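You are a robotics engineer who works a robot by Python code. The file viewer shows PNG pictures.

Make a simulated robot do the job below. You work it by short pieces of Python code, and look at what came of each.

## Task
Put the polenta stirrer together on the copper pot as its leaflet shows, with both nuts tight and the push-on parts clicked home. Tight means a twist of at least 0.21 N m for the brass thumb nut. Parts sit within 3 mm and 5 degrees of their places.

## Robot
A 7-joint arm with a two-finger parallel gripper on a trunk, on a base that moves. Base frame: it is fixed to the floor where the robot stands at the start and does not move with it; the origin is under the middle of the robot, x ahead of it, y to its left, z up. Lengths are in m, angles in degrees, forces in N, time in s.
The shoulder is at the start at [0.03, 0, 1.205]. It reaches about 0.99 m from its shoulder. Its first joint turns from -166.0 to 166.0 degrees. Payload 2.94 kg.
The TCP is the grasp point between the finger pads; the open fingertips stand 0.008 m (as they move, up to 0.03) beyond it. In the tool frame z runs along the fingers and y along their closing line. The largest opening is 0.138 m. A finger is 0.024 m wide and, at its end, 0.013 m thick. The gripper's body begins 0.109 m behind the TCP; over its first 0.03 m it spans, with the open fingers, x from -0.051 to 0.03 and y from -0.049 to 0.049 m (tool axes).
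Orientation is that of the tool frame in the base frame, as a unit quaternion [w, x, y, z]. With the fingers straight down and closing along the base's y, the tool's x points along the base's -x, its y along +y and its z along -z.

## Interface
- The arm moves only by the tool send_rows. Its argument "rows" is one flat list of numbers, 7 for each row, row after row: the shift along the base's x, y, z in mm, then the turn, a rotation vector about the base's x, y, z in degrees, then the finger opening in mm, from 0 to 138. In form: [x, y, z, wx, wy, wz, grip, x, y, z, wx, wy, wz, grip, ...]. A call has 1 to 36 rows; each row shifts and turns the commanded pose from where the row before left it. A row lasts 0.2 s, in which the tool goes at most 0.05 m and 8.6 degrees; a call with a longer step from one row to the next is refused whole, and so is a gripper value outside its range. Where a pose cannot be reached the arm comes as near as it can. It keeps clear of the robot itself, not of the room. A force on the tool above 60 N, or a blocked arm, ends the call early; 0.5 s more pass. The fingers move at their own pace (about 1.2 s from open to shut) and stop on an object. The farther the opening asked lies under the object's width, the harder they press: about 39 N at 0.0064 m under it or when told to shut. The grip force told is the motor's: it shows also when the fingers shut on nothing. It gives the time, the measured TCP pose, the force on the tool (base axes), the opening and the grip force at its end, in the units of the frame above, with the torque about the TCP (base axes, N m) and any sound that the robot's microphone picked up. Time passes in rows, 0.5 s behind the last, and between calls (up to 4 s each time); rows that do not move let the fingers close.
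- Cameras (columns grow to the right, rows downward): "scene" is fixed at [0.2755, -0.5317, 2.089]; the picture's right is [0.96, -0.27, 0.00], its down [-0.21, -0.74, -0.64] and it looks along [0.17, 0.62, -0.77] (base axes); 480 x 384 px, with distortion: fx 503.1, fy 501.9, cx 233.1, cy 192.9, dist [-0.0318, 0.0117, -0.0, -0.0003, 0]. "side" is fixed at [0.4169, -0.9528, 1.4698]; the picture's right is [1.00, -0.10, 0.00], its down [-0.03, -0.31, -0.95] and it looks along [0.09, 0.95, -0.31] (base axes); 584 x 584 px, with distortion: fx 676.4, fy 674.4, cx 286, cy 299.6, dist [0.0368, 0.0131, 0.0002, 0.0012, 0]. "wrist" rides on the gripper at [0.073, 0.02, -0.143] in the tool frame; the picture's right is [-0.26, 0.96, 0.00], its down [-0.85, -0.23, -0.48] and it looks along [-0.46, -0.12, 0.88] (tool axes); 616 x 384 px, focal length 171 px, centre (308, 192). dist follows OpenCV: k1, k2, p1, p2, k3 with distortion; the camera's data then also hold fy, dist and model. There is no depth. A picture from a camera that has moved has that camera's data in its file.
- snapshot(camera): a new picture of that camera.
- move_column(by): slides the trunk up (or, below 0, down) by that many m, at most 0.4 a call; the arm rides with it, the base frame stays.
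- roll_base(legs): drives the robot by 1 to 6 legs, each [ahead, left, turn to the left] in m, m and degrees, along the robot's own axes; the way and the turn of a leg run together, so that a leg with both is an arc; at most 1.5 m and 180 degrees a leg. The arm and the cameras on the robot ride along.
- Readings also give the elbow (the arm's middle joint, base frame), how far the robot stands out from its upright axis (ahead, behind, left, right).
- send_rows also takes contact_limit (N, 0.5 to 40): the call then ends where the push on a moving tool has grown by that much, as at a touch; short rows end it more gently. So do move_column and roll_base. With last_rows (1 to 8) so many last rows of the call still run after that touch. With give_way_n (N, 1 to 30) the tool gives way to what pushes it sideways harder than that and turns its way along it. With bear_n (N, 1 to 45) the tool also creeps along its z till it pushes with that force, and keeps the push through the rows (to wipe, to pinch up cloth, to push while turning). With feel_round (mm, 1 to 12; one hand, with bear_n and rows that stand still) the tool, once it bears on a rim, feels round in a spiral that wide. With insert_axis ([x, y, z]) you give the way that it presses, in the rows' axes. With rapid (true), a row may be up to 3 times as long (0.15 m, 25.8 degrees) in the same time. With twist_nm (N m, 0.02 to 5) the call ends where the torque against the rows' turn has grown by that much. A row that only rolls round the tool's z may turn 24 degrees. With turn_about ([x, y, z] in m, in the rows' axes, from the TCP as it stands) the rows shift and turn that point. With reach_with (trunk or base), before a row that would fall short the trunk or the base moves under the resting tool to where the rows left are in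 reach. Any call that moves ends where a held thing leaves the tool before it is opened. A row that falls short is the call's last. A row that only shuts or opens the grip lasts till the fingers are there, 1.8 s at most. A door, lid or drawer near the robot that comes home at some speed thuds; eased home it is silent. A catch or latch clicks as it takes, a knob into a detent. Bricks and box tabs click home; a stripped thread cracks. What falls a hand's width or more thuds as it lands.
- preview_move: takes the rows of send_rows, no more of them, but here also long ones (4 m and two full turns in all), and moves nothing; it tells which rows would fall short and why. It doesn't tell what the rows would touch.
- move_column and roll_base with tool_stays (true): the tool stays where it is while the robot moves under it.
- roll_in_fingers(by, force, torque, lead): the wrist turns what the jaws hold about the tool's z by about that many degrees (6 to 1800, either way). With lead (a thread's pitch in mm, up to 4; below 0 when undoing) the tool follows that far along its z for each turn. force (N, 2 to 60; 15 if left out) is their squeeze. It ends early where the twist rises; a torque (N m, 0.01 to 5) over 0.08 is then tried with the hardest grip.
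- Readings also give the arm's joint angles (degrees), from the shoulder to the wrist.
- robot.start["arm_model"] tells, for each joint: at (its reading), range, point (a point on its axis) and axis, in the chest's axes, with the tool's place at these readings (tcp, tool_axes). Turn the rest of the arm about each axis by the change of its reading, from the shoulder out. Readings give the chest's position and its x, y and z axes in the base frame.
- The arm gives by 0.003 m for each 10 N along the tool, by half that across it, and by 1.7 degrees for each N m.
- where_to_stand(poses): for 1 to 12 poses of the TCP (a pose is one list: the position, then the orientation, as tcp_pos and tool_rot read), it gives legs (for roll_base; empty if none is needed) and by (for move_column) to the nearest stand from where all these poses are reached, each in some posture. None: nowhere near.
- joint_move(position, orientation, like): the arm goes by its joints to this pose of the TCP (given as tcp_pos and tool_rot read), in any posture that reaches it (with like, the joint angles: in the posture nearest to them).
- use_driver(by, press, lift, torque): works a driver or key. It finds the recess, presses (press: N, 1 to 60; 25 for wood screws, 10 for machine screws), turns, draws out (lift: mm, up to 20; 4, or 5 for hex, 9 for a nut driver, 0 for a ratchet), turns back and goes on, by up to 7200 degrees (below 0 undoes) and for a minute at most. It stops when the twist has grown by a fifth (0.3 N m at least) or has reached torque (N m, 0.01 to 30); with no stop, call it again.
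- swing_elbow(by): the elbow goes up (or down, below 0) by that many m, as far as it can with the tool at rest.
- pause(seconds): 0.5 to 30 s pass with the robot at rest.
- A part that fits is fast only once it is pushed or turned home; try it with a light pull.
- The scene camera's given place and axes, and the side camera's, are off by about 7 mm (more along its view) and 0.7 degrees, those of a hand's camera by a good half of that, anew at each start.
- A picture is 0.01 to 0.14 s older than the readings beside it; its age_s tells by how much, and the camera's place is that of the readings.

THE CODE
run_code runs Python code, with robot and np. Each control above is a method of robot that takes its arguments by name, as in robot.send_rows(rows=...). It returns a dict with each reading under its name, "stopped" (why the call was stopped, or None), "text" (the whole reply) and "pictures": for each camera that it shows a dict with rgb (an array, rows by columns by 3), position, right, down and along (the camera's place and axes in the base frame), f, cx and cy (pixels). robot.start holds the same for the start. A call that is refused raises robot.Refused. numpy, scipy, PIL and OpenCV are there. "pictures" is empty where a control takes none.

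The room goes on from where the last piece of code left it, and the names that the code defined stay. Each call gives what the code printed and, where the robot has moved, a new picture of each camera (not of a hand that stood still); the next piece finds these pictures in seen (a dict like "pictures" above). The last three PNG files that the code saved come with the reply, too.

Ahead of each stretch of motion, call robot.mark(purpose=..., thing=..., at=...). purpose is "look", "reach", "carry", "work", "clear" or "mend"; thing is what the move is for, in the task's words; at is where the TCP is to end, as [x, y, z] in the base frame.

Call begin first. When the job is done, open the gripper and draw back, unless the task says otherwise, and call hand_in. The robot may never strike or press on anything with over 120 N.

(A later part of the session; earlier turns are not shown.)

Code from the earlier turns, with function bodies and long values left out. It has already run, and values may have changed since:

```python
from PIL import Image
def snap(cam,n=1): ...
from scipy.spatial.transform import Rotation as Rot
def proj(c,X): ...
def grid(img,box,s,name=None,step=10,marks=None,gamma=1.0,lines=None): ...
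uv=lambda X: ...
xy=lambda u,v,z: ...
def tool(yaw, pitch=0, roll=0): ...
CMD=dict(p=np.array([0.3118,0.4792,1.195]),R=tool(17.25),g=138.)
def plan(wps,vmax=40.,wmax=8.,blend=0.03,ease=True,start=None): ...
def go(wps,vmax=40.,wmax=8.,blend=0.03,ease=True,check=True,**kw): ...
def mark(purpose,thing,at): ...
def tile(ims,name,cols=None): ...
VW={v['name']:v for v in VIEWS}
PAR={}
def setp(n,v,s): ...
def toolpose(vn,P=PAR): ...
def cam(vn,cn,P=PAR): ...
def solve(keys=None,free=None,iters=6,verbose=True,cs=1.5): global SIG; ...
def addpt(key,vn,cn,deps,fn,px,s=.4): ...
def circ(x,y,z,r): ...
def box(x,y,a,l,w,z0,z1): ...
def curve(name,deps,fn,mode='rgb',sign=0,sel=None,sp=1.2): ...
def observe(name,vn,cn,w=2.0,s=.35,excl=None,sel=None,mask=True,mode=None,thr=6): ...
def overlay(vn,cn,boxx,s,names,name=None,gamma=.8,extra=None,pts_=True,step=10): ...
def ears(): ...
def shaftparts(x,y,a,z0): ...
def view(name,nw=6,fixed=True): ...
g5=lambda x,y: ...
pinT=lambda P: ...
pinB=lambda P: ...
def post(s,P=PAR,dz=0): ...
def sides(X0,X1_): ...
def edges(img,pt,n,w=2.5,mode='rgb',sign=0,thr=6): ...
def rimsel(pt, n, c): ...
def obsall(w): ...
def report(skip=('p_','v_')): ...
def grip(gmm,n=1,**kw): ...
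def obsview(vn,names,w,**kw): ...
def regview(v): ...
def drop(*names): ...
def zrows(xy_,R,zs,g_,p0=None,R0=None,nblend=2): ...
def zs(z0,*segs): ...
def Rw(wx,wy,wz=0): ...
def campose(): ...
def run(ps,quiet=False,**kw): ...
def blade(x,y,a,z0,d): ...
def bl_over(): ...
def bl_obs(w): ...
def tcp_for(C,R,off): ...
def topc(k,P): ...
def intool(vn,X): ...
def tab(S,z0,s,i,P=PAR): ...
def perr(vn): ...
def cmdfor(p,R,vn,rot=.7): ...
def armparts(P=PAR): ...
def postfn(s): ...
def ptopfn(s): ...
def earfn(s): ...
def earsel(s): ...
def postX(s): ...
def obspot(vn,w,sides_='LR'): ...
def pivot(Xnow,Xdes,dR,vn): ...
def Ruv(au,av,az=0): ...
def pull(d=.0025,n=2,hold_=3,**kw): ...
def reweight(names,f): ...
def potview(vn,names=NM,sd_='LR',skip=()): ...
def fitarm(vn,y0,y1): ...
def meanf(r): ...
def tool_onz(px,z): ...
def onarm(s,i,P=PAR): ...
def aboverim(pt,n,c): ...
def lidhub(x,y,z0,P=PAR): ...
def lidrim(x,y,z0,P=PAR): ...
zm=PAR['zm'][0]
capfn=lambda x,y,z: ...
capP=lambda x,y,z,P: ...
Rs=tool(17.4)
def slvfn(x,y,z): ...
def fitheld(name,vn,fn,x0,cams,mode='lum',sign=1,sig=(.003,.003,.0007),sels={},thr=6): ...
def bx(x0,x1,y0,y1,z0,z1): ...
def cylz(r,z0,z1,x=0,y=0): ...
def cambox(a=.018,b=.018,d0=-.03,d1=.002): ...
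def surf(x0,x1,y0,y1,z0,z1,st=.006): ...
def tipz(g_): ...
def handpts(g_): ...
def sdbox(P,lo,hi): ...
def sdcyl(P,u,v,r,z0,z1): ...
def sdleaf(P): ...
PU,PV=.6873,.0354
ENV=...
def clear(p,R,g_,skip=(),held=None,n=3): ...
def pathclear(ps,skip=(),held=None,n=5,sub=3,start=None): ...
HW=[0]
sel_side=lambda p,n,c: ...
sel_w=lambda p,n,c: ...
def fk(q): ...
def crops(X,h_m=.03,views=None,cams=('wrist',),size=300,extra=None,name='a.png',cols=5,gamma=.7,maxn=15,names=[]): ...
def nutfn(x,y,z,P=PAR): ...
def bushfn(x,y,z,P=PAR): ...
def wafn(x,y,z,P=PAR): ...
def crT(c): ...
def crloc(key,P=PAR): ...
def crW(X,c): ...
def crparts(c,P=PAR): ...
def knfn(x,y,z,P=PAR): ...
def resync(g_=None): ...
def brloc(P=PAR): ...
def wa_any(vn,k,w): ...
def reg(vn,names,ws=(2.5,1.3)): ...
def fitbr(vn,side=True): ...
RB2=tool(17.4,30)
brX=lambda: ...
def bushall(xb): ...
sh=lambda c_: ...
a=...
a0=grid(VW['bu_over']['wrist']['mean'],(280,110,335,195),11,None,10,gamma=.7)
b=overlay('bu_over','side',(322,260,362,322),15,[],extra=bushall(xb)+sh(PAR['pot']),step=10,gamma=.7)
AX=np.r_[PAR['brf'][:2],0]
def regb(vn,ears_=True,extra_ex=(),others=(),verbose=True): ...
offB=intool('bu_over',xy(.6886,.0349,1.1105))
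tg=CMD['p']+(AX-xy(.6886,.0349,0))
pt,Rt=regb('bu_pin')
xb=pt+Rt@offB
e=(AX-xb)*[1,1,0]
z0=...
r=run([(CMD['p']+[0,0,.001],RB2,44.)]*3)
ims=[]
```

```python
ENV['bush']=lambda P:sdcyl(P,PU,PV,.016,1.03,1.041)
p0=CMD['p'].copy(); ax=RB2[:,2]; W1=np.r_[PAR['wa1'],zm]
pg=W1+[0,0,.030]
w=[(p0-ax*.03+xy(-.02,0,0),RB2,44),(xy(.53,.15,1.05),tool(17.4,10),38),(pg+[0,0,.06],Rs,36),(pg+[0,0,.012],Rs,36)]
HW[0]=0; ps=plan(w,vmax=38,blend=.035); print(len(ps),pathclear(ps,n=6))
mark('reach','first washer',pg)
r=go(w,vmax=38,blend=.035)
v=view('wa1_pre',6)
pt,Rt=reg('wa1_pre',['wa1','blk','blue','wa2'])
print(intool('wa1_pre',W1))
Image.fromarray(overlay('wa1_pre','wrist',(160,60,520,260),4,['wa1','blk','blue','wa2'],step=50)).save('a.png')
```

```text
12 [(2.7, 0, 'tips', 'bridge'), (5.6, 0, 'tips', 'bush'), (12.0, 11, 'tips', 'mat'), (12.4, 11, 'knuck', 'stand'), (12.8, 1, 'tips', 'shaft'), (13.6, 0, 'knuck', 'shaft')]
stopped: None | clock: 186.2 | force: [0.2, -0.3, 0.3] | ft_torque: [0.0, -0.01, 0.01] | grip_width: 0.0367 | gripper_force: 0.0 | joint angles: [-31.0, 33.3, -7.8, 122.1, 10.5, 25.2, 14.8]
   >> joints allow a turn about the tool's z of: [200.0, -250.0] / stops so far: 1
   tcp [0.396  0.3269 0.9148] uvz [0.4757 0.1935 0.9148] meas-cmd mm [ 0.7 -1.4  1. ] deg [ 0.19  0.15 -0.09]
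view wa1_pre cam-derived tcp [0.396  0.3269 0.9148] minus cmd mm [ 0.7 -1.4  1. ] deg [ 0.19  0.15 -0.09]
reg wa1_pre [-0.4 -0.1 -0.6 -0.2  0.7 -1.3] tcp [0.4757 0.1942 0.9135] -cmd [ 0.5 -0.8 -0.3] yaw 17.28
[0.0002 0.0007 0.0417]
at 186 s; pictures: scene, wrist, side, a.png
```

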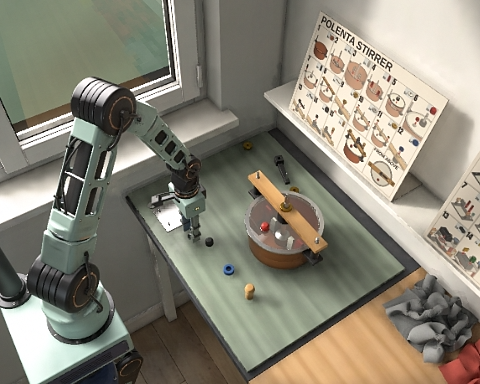

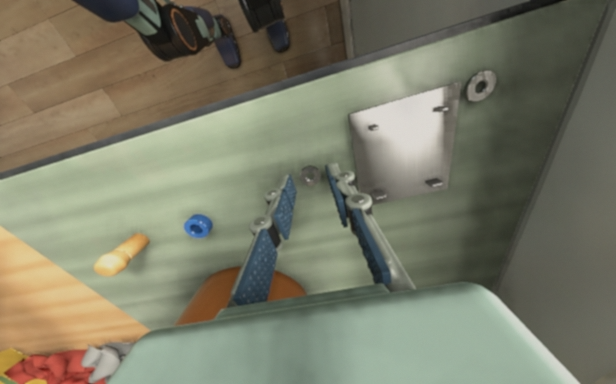

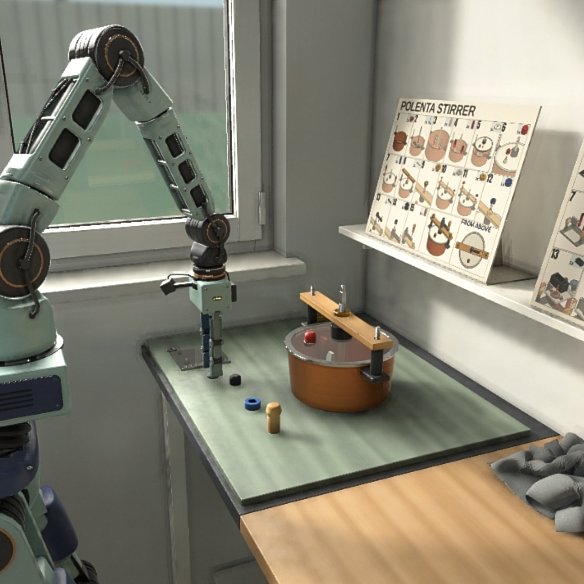

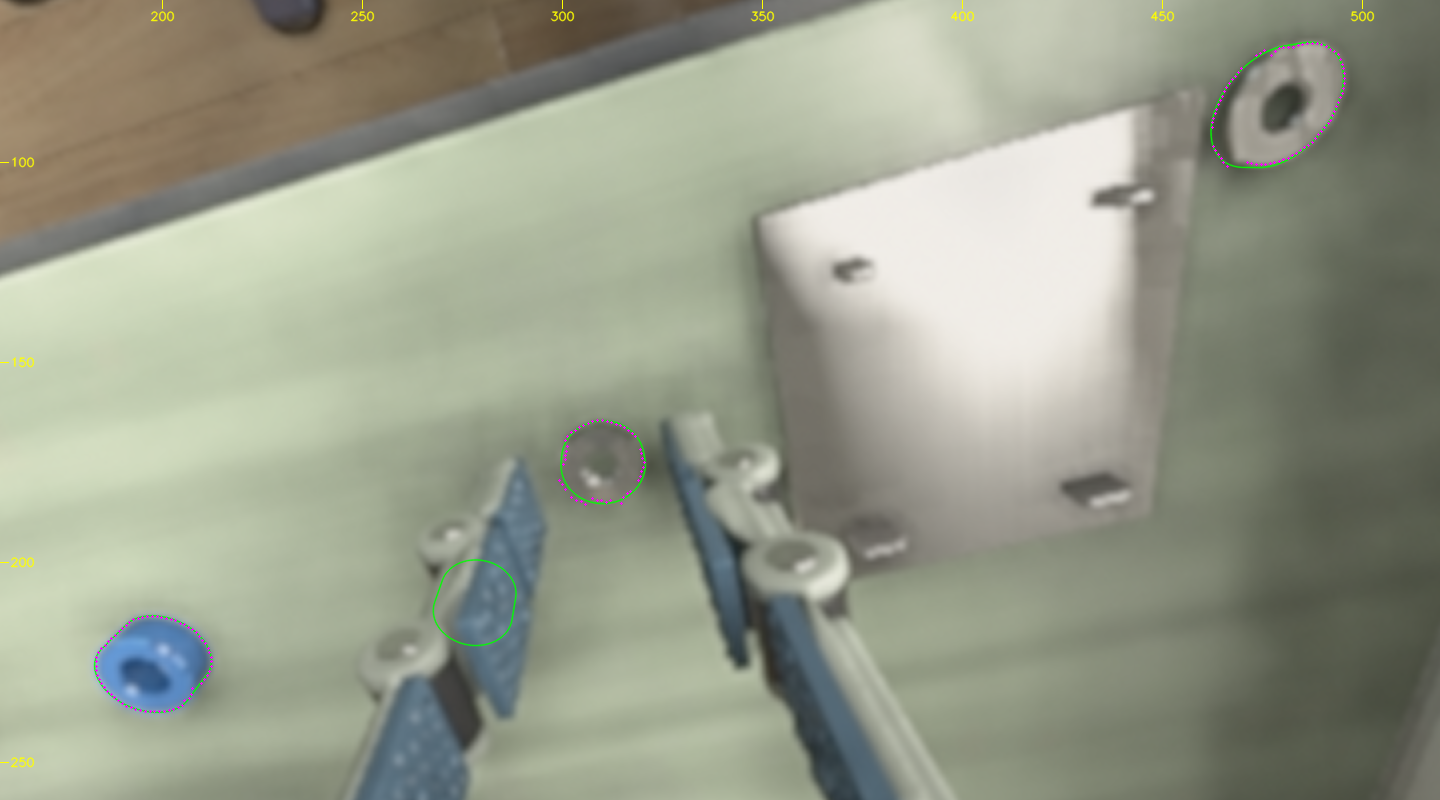

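```python
d=Rt@(intool('wa1_pre',W1)-[0,0,.0304]); z0=CMD['p'][2]
r=run(zrows(CMD['p']+d,Rs,zs(z0,(z0-.008,.004),(z0+d[2],.0017)),36),contact_limit=3)
r=grip(0)
v=view('wa1_grip',6)
pt,Rt=reg('wa1_grip',['blue','wa2'])
print(intool('wa1_grip',W1))
a=overlay('wa1_grip','wrist',(285,155,335,205),14,['wa1'],step=10,gamma=.7)
b=overlay('wa1_grip','side',(195,350,235,390),17,['wa1'],step=10,gamma=.7)
tile([a,b],'a.png')
```

```text
stopped: stopped in row 4: the force on the tool changed by as much as was asked; the commanded pose now lies on the row's line, as far along as the tool got | clock: 187.8 | force: [0.0, 0.6, 0.8] | ft_torque: [-0.02, 0.01, 0.0] | grip_width: 0.0367 | gripper_force: 0.1 | joint angles: [-30.5, 35.1, -7.3, 121.9, 10.9, 23.5, 14.4]
   >> joints allow a turn about the tool's z of: [200.0, -250.0] / stops so far: 1 / stopped in row 4: the force on the tool changed by as much as was asked; the commanded pose now lies on the row's line, as far along as the tool got
   tcp [0.3957 0.3285 0.9025] uvz [0.4758 0.1951 0.9025] meas-cmd mm [ 0.7 -0.5 -0. ] deg [ 0.19  0.14 -0.02]
stopped: None | clock: 188.6 | force: [-0.6, 0.3, -0.9] | ft_torque: [0.03, 0.02, 0.02] | grip_width: 0.023 | gripper_force: 38.5 | joint angles: [-30.5, 35.1, -7.3, 121.9, 10.9, 23.5, 14.4]
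   >> mean force: [-0.38, 0.04, 0.25] / joints allow a turn about the tool's z of: [200.0, -250.0] / stops so far: 1
   tcp [0.3956 0.3285 0.9024] uvz [0.4757 0.1951 0.9024] meas-cmd mm [ 0.6 -0.5 -0.1] deg [ 0.17  0.14 -0.01]
view wa1_grip cam-derived tcp [0.3956 0.3285 0.9024] minus cmd mm [ 0.6 -0.5 -0.1] deg [ 0.17  0.14 -0.01]
reg wa1_grip [-0.2 -0.  -1.4  0.6 -0.6 -1. ] tcp [0.476  0.1943 0.9014] -cmd [ 1.2 -1.3 -1.1] yaw 17.31
[0.0005 0.0007 0.0296]
at 189 s; pictures: scene, wrist, side, a.png
```

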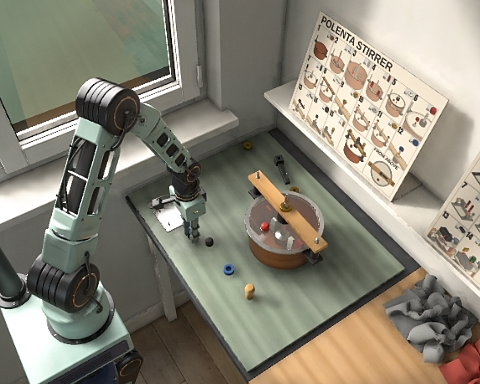

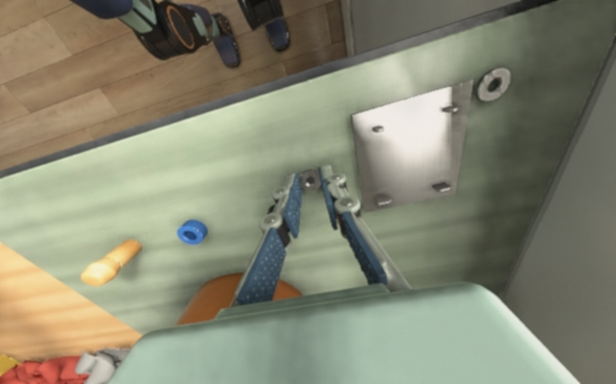

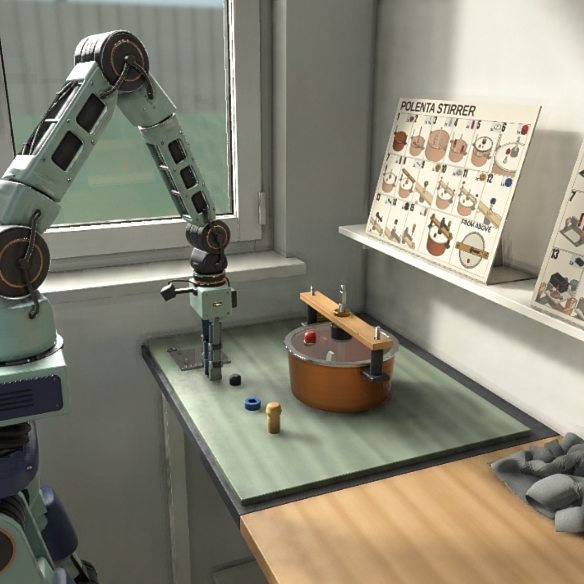

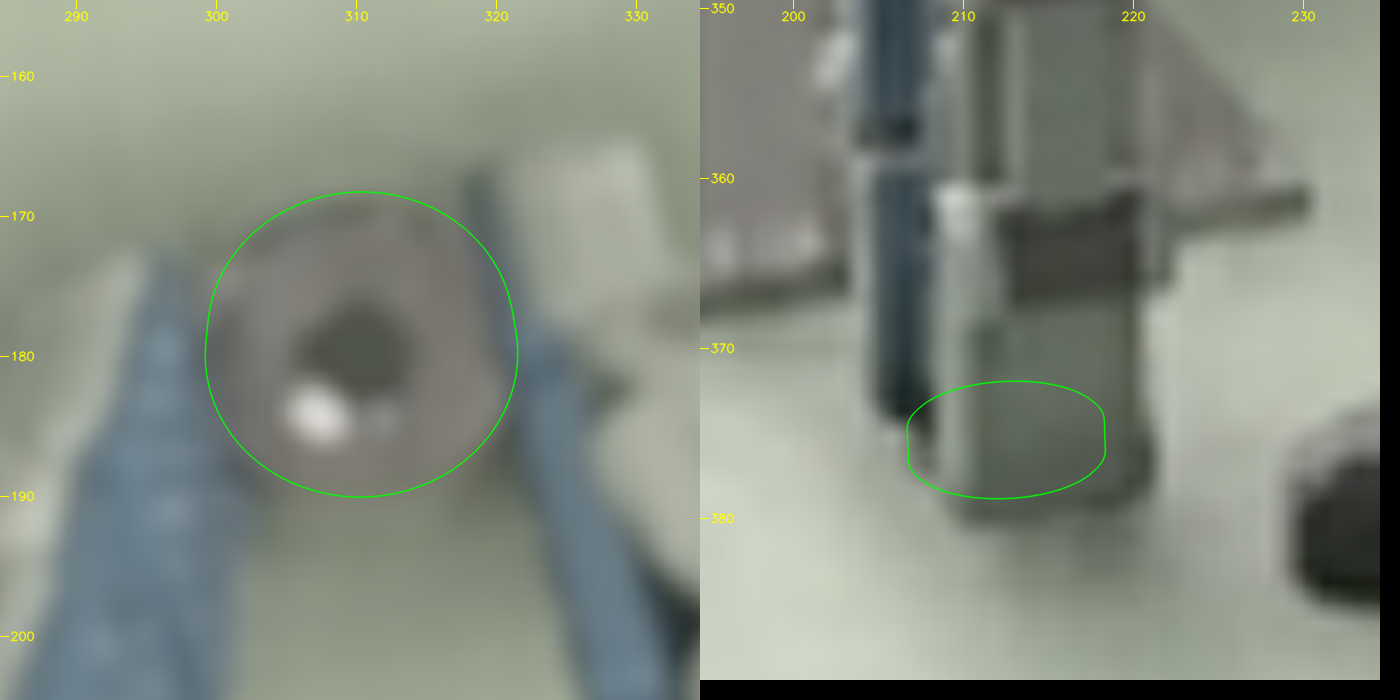

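```python
offW=np.array([.0004,.0001,.0296]); heldW=cylz(.012,.0247,.0296)[::2]
tgt=tcp_for(post(-1)+[0,0,.007],Rs,offW); p0=CMD['p'].copy()
w=[(p0+[0,0,.06],Rs,0),(xy(.60,-.02,1.095),Rs,0),(tgt+xy(-.02,.012,.012),Rs,0),(tgt,Rs,0)]
HW[0]=23; ps=plan(w,vmax=38,blend=.04); print(len(ps),pathclear(ps,held=heldW,n=5,skip=[('held','mat'),('tips','mat')]))
mark('carry','first washer',tgt-[0,0,.027])
r=go(w,vmax=38,blend=.04)
v=view('wa1_over',6); VW['wa1_over']['side']['mean']=snap('side',6)['mean']
pt,Rt=regb('wa1_over')
xw=pt+Rt@offW; print(uv(xw),uv(post(-1)))
thr_=lambda s:cylz(.004,1.033,1.053,*post(s)[:2])
def washow(vn,xw,s):
    ex=[wafn(*xw),circ(*xw[:2],xw[2]+.0049,.0052),thr_(s)]
    q=proj(cam(vn,'side'),post(s))[0].astype(int)
    a=overlay(vn,'wrist',(285,145,335,205),12,['fb'],extra=ex,step=10,gamma=.8,pts_=False); a0=grid(VW[vn]['wrist']['mean'],(285,145,335,205),12,None,10,gamma=.8)
    b=overlay(vn,'side',(q[0]-17,q[1]-22,q[0]+18,q[1]+20),17,[],extra=ex,step=10,gamma=.8)
    tile([a,a0,b],'a.png')
washow('wa1_over',xw,-1)
```

```text
14 [(8.1, 13, 'tips', 'postR'), (8.5, 13, 'held', 'postR'), (12.6, 0, 'knuck', 'stand'), (13.8, 0, 'knuck', 'blk'), (20.1, 0, 'tips', 'blk')]
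stopped: None | clock: 191.9 | force: [-1.0, -0.2, -0.2] | ft_torque: [0.01, -0.02, 0.0] | grip_width: 0.023 | gripper_force: 38.5 | joint angles: [3.9, 40.8, -14.1, 72.1, 10.1, 68.3, -18.6]
   >> joints allow a turn about the tool's z of: [210.0, -180.0] / stops so far: 1
   tcp [0.6861 0.1121 1.0872] uvz [ 0.6882 -0.0982  1.0872] meas-cmd mm [ 1.4 -1.1 -2.3] deg [ 0.21  0.09 -0.16]
view wa1_over cam-derived tcp [0.6861 0.1121 1.0872] minus cmd mm [ 1.4 -1.1 -2.3] deg [ 0.21  0.09 -0.16]
regb wa1_over [ 0.4 -0.5 -2.1 -0.1 -0.2 -0.3] tcp [ 0.6881 -0.0985  1.0869] -cmd [ 1.4 -1.4 -2.6] rot [ 0.23  0.06 -0.28]
[ 0.6877 -0.0983  1.0573] [ 0.6868 -0.0967  1.0529]
at 192 s; pictures: scene, wrist, side, a.png
```

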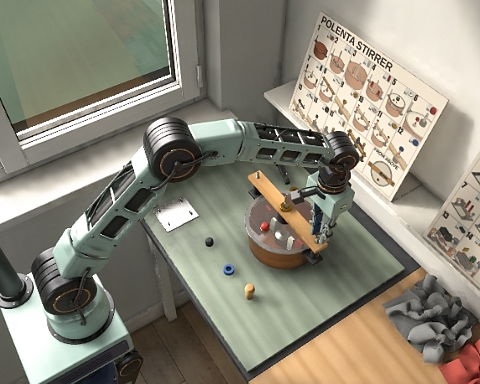

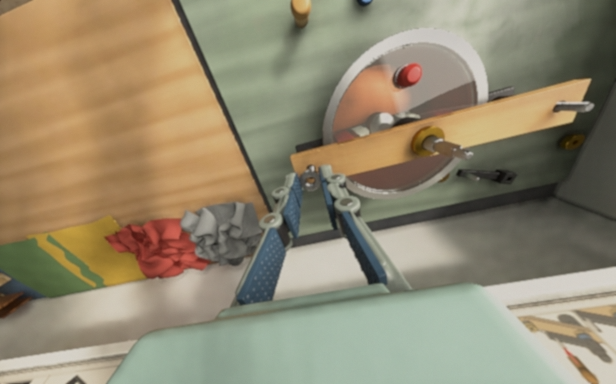

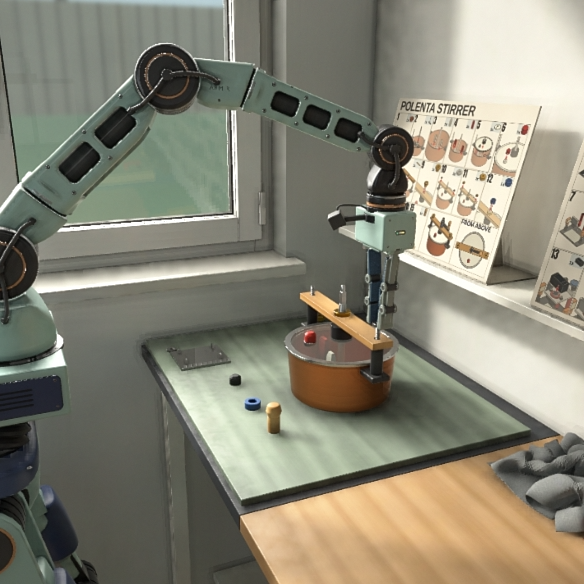

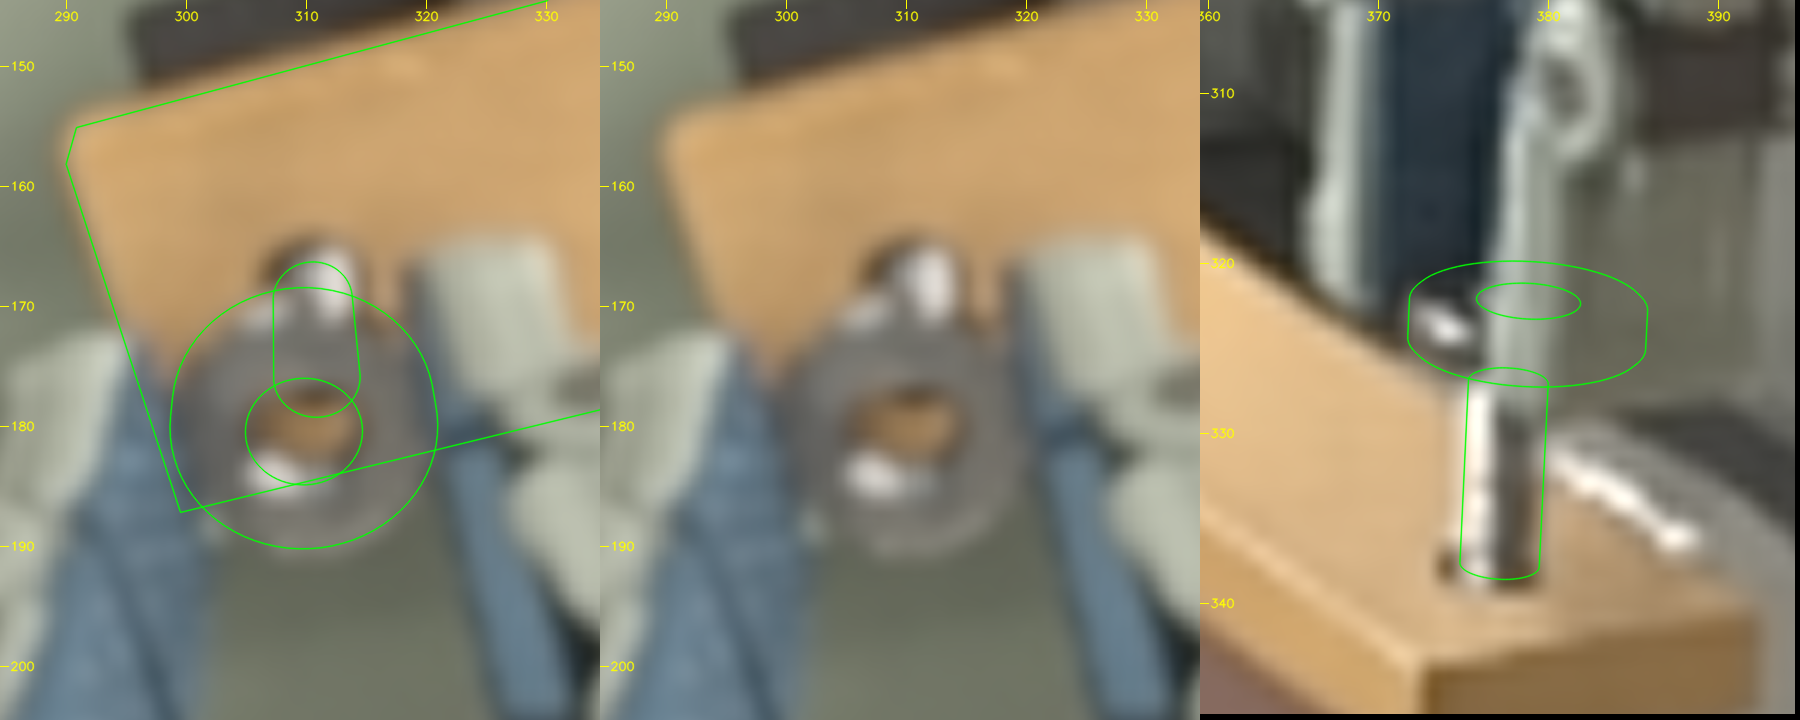

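```python
tg=CMD['p']+xy(-.0011,.0017,0); z0=CMD['p'][2]; zend=z0-(xw[2]-1.0329)
r=run(zrows(tg,Rs,zs(z0,(z0-.002,.001),(z0-.008,.002),(zend+.004,.004),(zend-.001,.0017)),0),contact_limit=4); print(zend,CMD['p'][2])
v=view('wa1_on',6); pt,Rt=regb('wa1_on'); xw=pt+Rt@offW; print(uv(xw)); washow('wa1_on',xw,-1)
```

```text
stopped: None | clock: 194.6 | force: [-0.5, 0.0, -0.6] | ft_torque: [0.0, -0.01, 0.0] | grip_width: 0.023 | gripper_force: 38.9 | joint angles: [3.7, 41.9, -13.8, 74.2, 10.3, 65.1, -18.6]
   >> joints allow a turn about the tool's z of: [210.0, -190.0] / stops so far: 1
   tcp [0.6842 0.1139 1.0632] uvz [ 0.687  -0.0959  1.0632] meas-cmd mm [ 1.1 -0.5 -0.9] deg [ 0.17  0.07 -0.03]
1.065093872490945 1.064093872490945
view wa1_on cam-derived tcp [0.6842 0.1139 1.0632] minus cmd mm [ 1.1 -0.5 -0.9] deg [ 0.17  0.07 -0.03]
regb wa1_on [-0.3 -0.6 -2.3  0.4  0.2 -0.1] tcp [ 0.6875 -0.096   1.0632] -cmd [ 1.6 -0.5 -0.9] rot [ 0.15  0.04 -0.17]
[ 0.6871 -0.0959  1.0336]
at 195 s; pictures: scene, wrist, side, a.png
```

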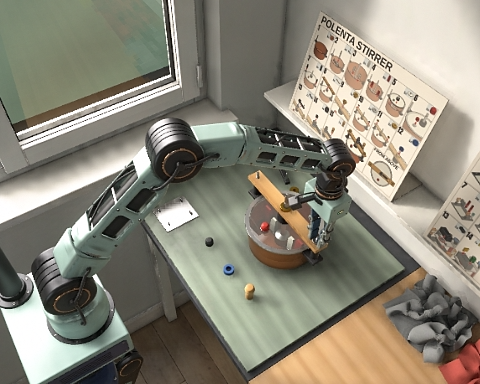

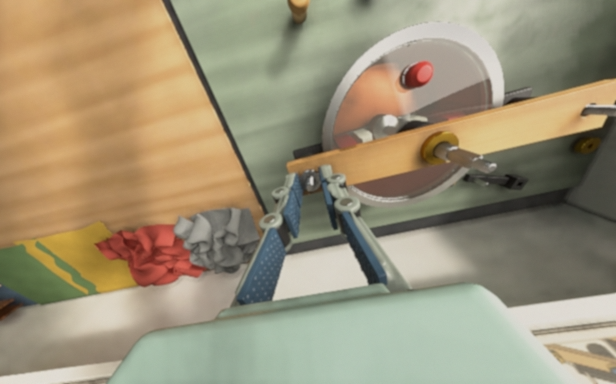

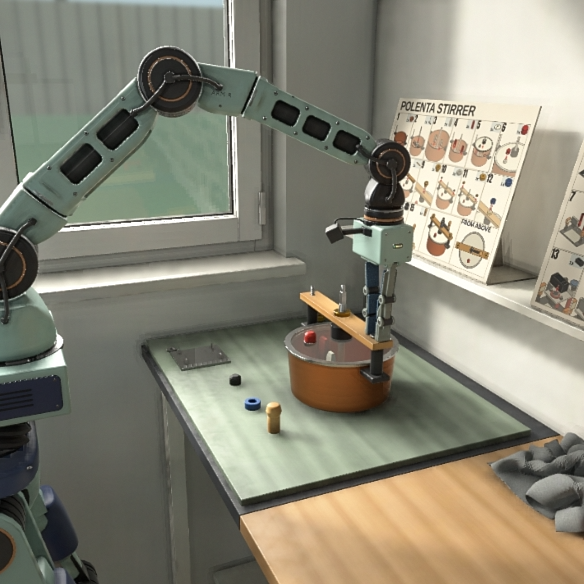

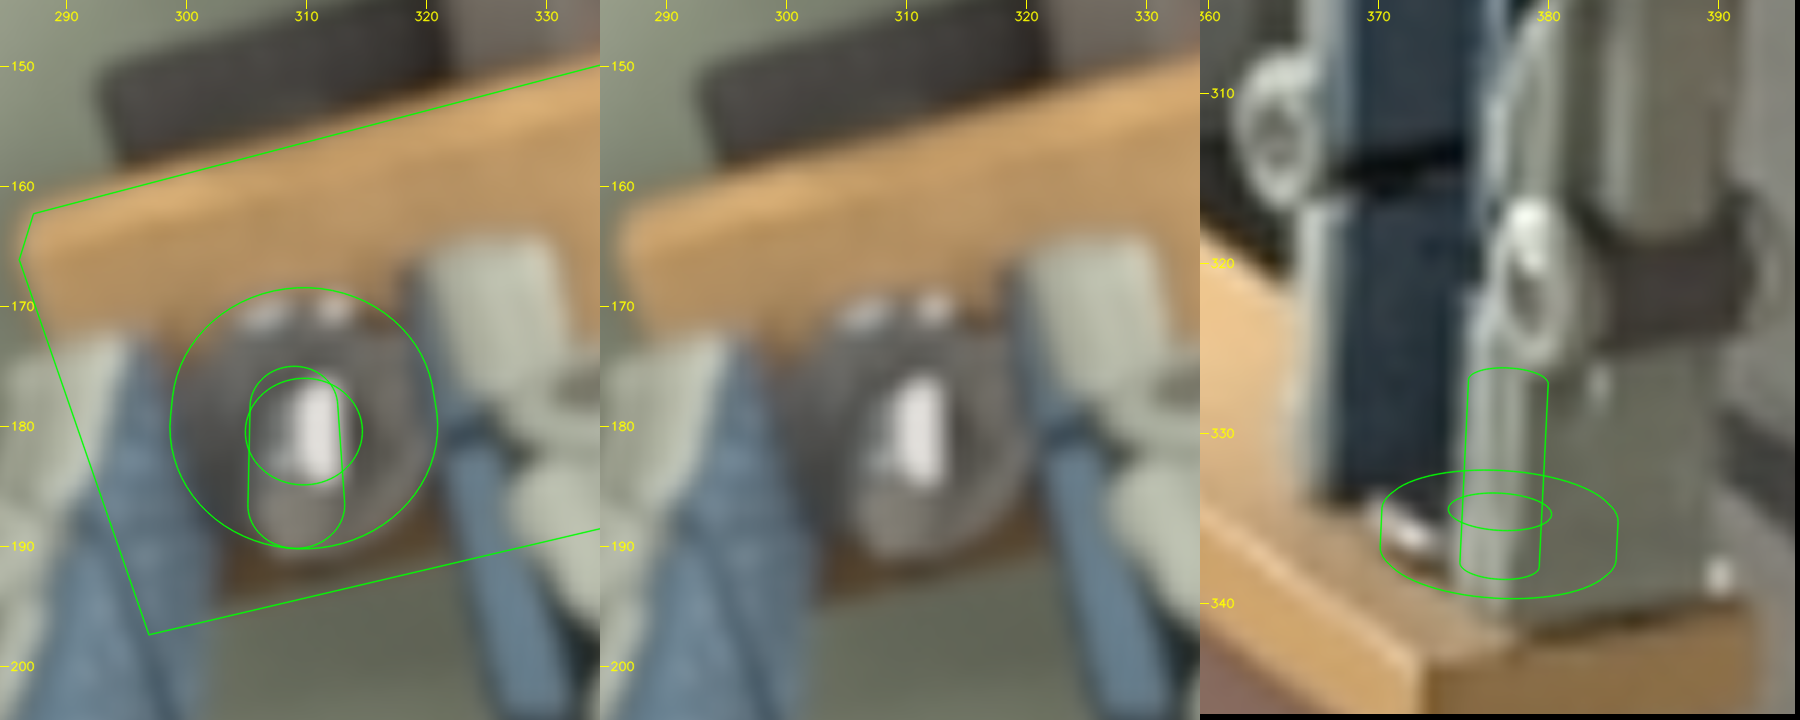

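```python
def seg(a,b,n=30): return xy(*a)+np.linspace(0,1,n)[:,None]*(xy(*b)-xy(*a))
def linesov(vn,cn,boxx,s,segs,gamma=.7):
    c=cam(vn,cn); L=[]
    for X in segs:
        X=X[((X-c['t'])@c['R'][2])>.02]
        if len(X)>1: L.append(proj(c,X))
    return grid(VW[vn][cn]['mean'],boxx,s,None,20,gamma=gamma,lines=L)
def room(sv=.402,su=.786,z0=1.003,z1=1.031,wv=.468,hu=.851,hv=.371,h0=1.099,h1=1.123,bu=.975):
    S=[seg((.2,sv,z),(su,sv,z)) for z in(z0,z1)]+[seg((su,sv,z),(su,wv,z)) for z in(z0,z1)]+[seg((su,sv,z0),(su,sv,z1)),seg((.2,wv,z0),(su,wv,z0))]
    S+=[seg((hu,-.2,z),(hu,hv,z)) for z in(h0,h1)]+[seg((hu,hv,z),(bu,hv,z)) for z in(h0,h1)]+[seg((hu,hv,h0),(hu,hv,h1)),seg((bu,wv,.86),(bu,wv,1.3))]
    return S
RM=room()
tile([linesov('s1_over','wrist',(416,0,616,260),4,RM),linesov('bu_over','wrist',(416,0,616,260),4,RM)],'a.png')
tile([linesov('bu_pre','wrist',(0,184,616,384),2.5,RM),linesov('lid_at','wrist',(0,184,616,384),2.5,RM)],'b.png',1)
tile([linesov('wa1_on','side',(240,200,400,330),5,RM),linesov('wa1_on','scene',(190,70,310,160),7,RM)],'c.png')
```

```text
at 195 s; pictures: a.png, b.png, c.png
```

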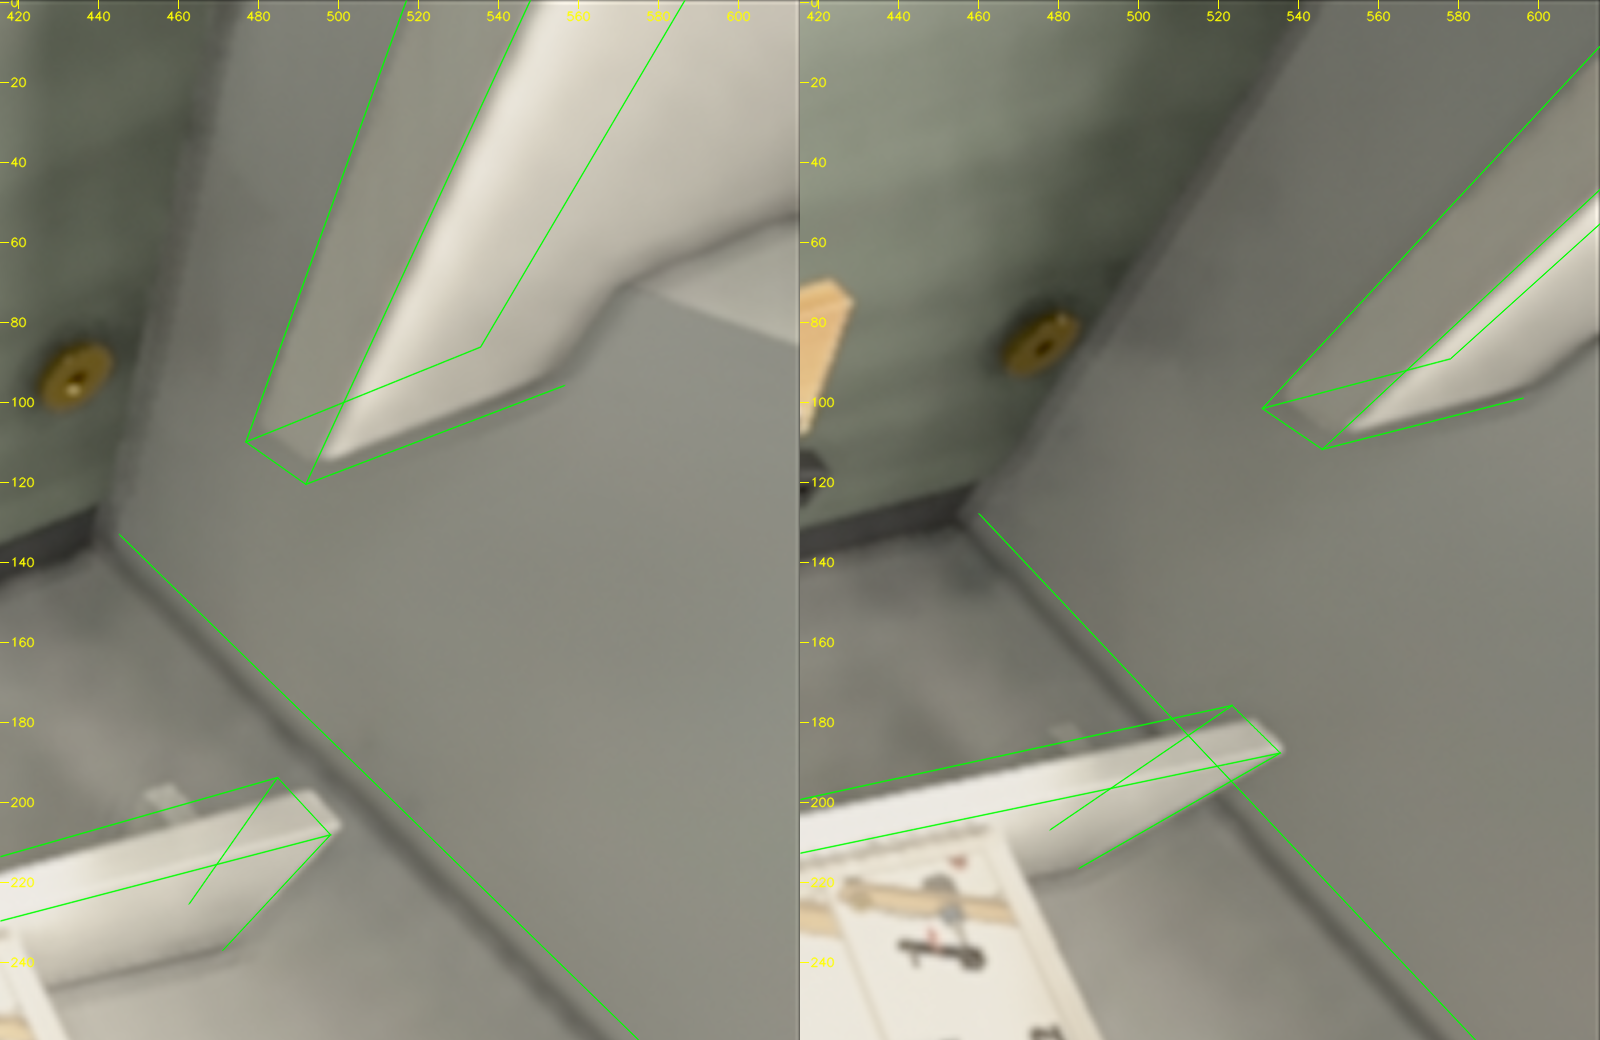

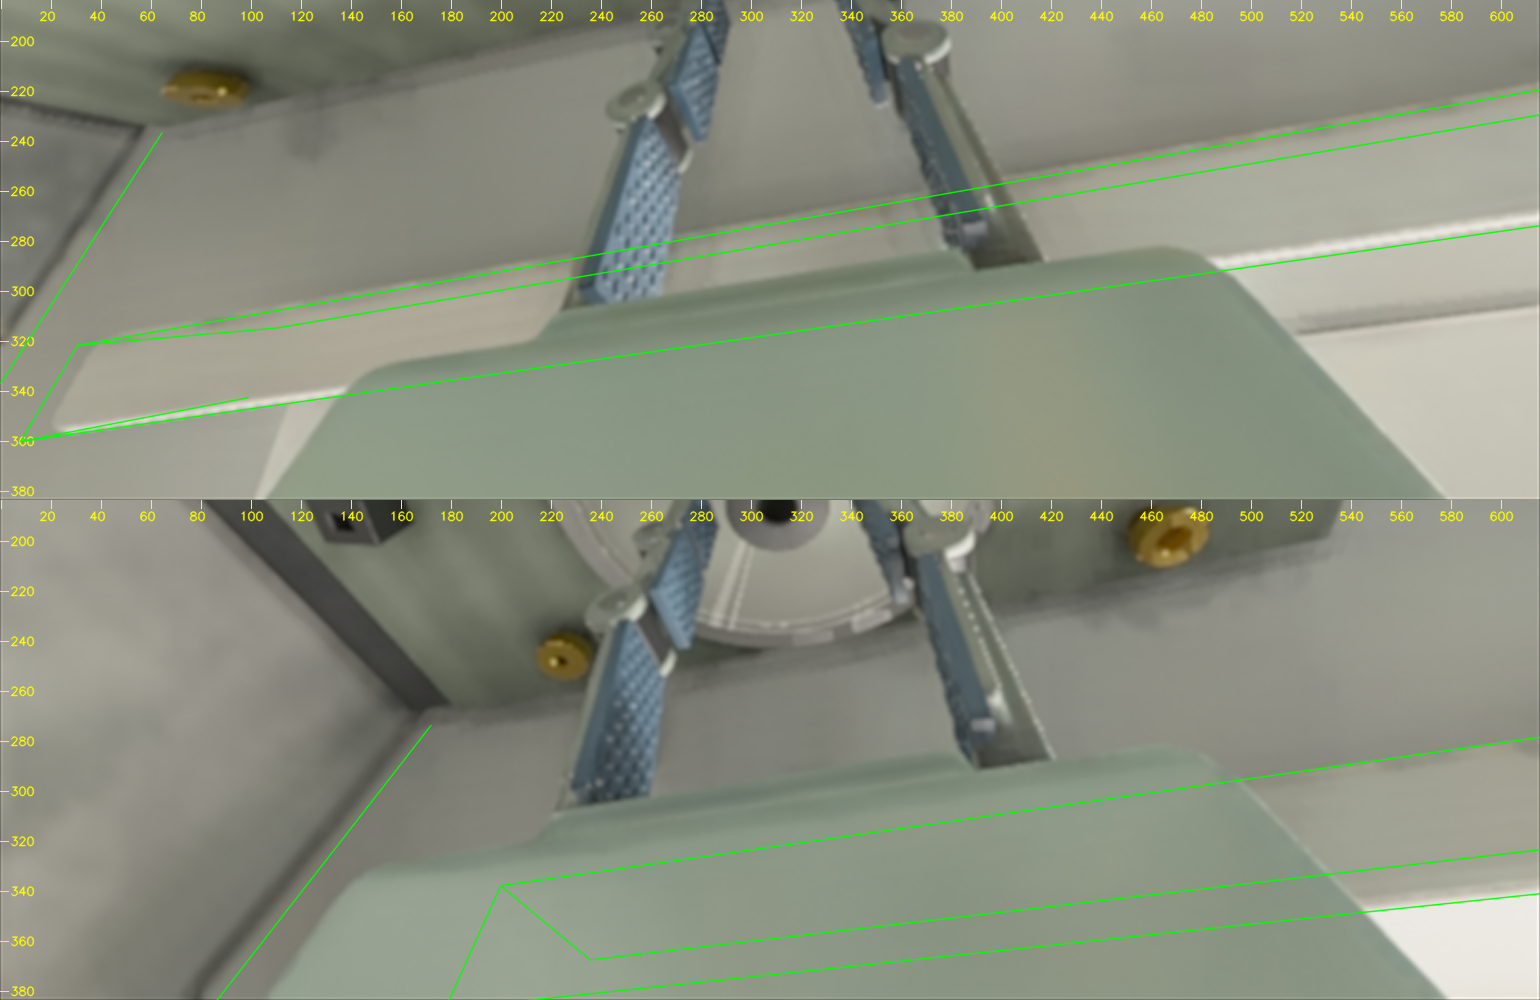

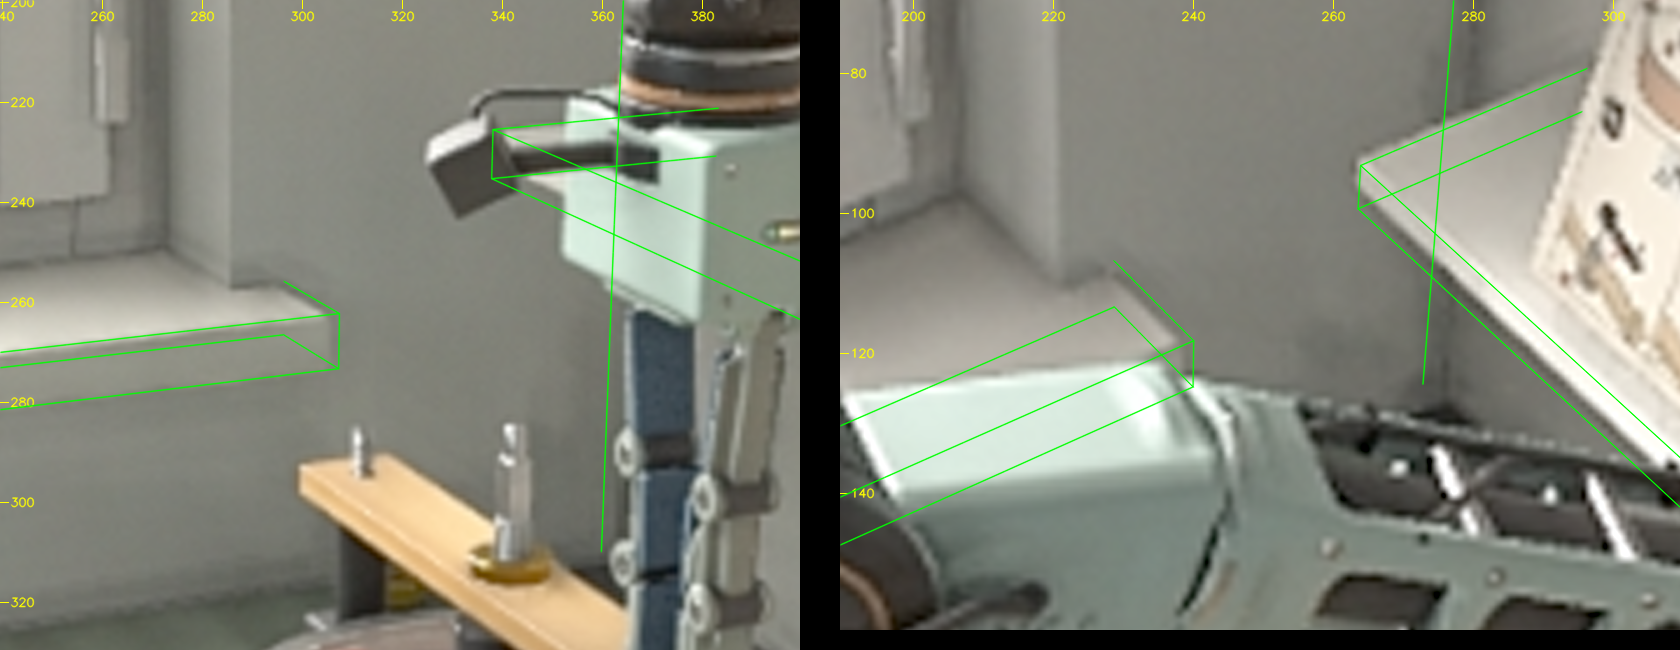

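```python
setp('room',[.402,.786,1.003,1.031,.468,.851,.371,1.099,1.123,.975,.755],.02)
K=dict(sv=0,su=1,z0=2,z1=3,wv=4,hu=5,hv=6,h0=7,h1=8,bu=9,ru=10)
def rp(a,b,c): return lambda P:xy(P['room'][K[a]],P['room'][K[b]],P['room'][K[c]])
pk=[(('su','sv','z1'),[('s1_over','wrist',(496.3,115)),('bu_over','wrist',(553,108)),('bu_pre','wrist',(21,357)),('wa1_on','side',(306.5,263))]),
(('su','sv','z0'),[('s1_over','wrist',(481,106.5)),('bu_over','wrist',(537,98.5)),('bu_pre','wrist',(38,319.5))]),
(('su','wv','z1'),[('s1_over','wrist',(555,93)),('bu_over','wrist',(596,98))]),
(('ru','wv','z1'),[('s1_over','wrist',(571,71.5)),('wa1_on','side',(285.5,257)),('wa1_on','scene',(220.5,110.5))]),
(('hu','hv','h1'),[('s1_over','wrist',(501,206)),('bu_over','wrist',(537,187)),('br_on','side',(338,226)),('wa1_on','scene',(263.3,94))]),
(('hu','hv','h0'),[('s1_over','wrist',(493.5,197)),('bu_over','wrist',(529,179))]),
(('bu','hv','h1'),[('s1_over','wrist',(473,238.5)),('bu_over','wrist',(484,218))])]
for key,L in pk:
    for vn,cn,px in L: addpt(('pt','room',key,vn,cn),vn,cn,['room'],rp(*key),px,1.)
solve(free=['room']); print(dict(zip(K,np.round(PAR['room'],4))),np.round(SIG['room']*1e3,1))
for key,L in pk: print(key,[np.round(proj(cam(vn,cn),rp(*key)(PAR))[0]-px,1) for vn,cn,px in L])
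rm=dict(zip(K,PAR['room'])); RM=room(**{k:v for k,v in rm.items() if k!='ru'})
tile([linesov('s1_over','wrist',(416,0,616,260),3,RM),linesov('s1_on','wrist',(416,60,616,320),3,RM)],'a.png')
tile([linesov('bu_grip','wrist',(0,184,616,384),2.5,RM),linesov('w1_pre','wrist',(0,184,616,384),2.5,RM)],'b.png',1)
```

```text
solve: n 11 res 40 mean cost 0.209 iters 6
{'sv': np.float64(0.4066), 'su': np.float64(0.7821), 'z0': np.float64(1.0027), 'z1': np.float64(1.03), 'wv': np.float64(0.4652), 'hu': np.float64(0.8539), 'hv': np.float64(0.3771), 'h0': np.float64(1.1055), 'h1': np.float64(1.121), 'bu': np.float64(0.9882), 'ru': np.float64(0.7559)} [0.6 0.8 0.7 0.5 1.  2.  1.7 1.3 1.  3.9 1.1]
('su', 'sv', 'z1') [array([0.5, 1.1]), array([-1.6,  0.3]), array([-0.7, -0.4]), array([-1.4, -0.7])]
('su', 'sv', 'z0') [array([ 0.6, -0.6]), array([-0.7, -0.1]), array([2.9, 0.7])]
('su', 'wv', 'z1') [array([0. , 0.6]), array([ 0.6, -1.3])]
('ru', 'wv', 'z1') [array([-0.2, -0.4]), array([0.2, 0.6]), array([0.7, 0.3])]
('hu', 'hv', 'h1') [array([0.6, 0.4]), array([ 0.2, -0.2]), array([-0. , -0.4]), array([ 0.1, -1.7])]
('hu', 'hv', 'h0') [array([-0.7,  0.2]), array([0.3, 0.1])]
('bu', 'hv', 'h1') [array([-0.8, -1.1]), array([-0.3, -0.6])]
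at 195 s; pictures: a.png, b.png
```

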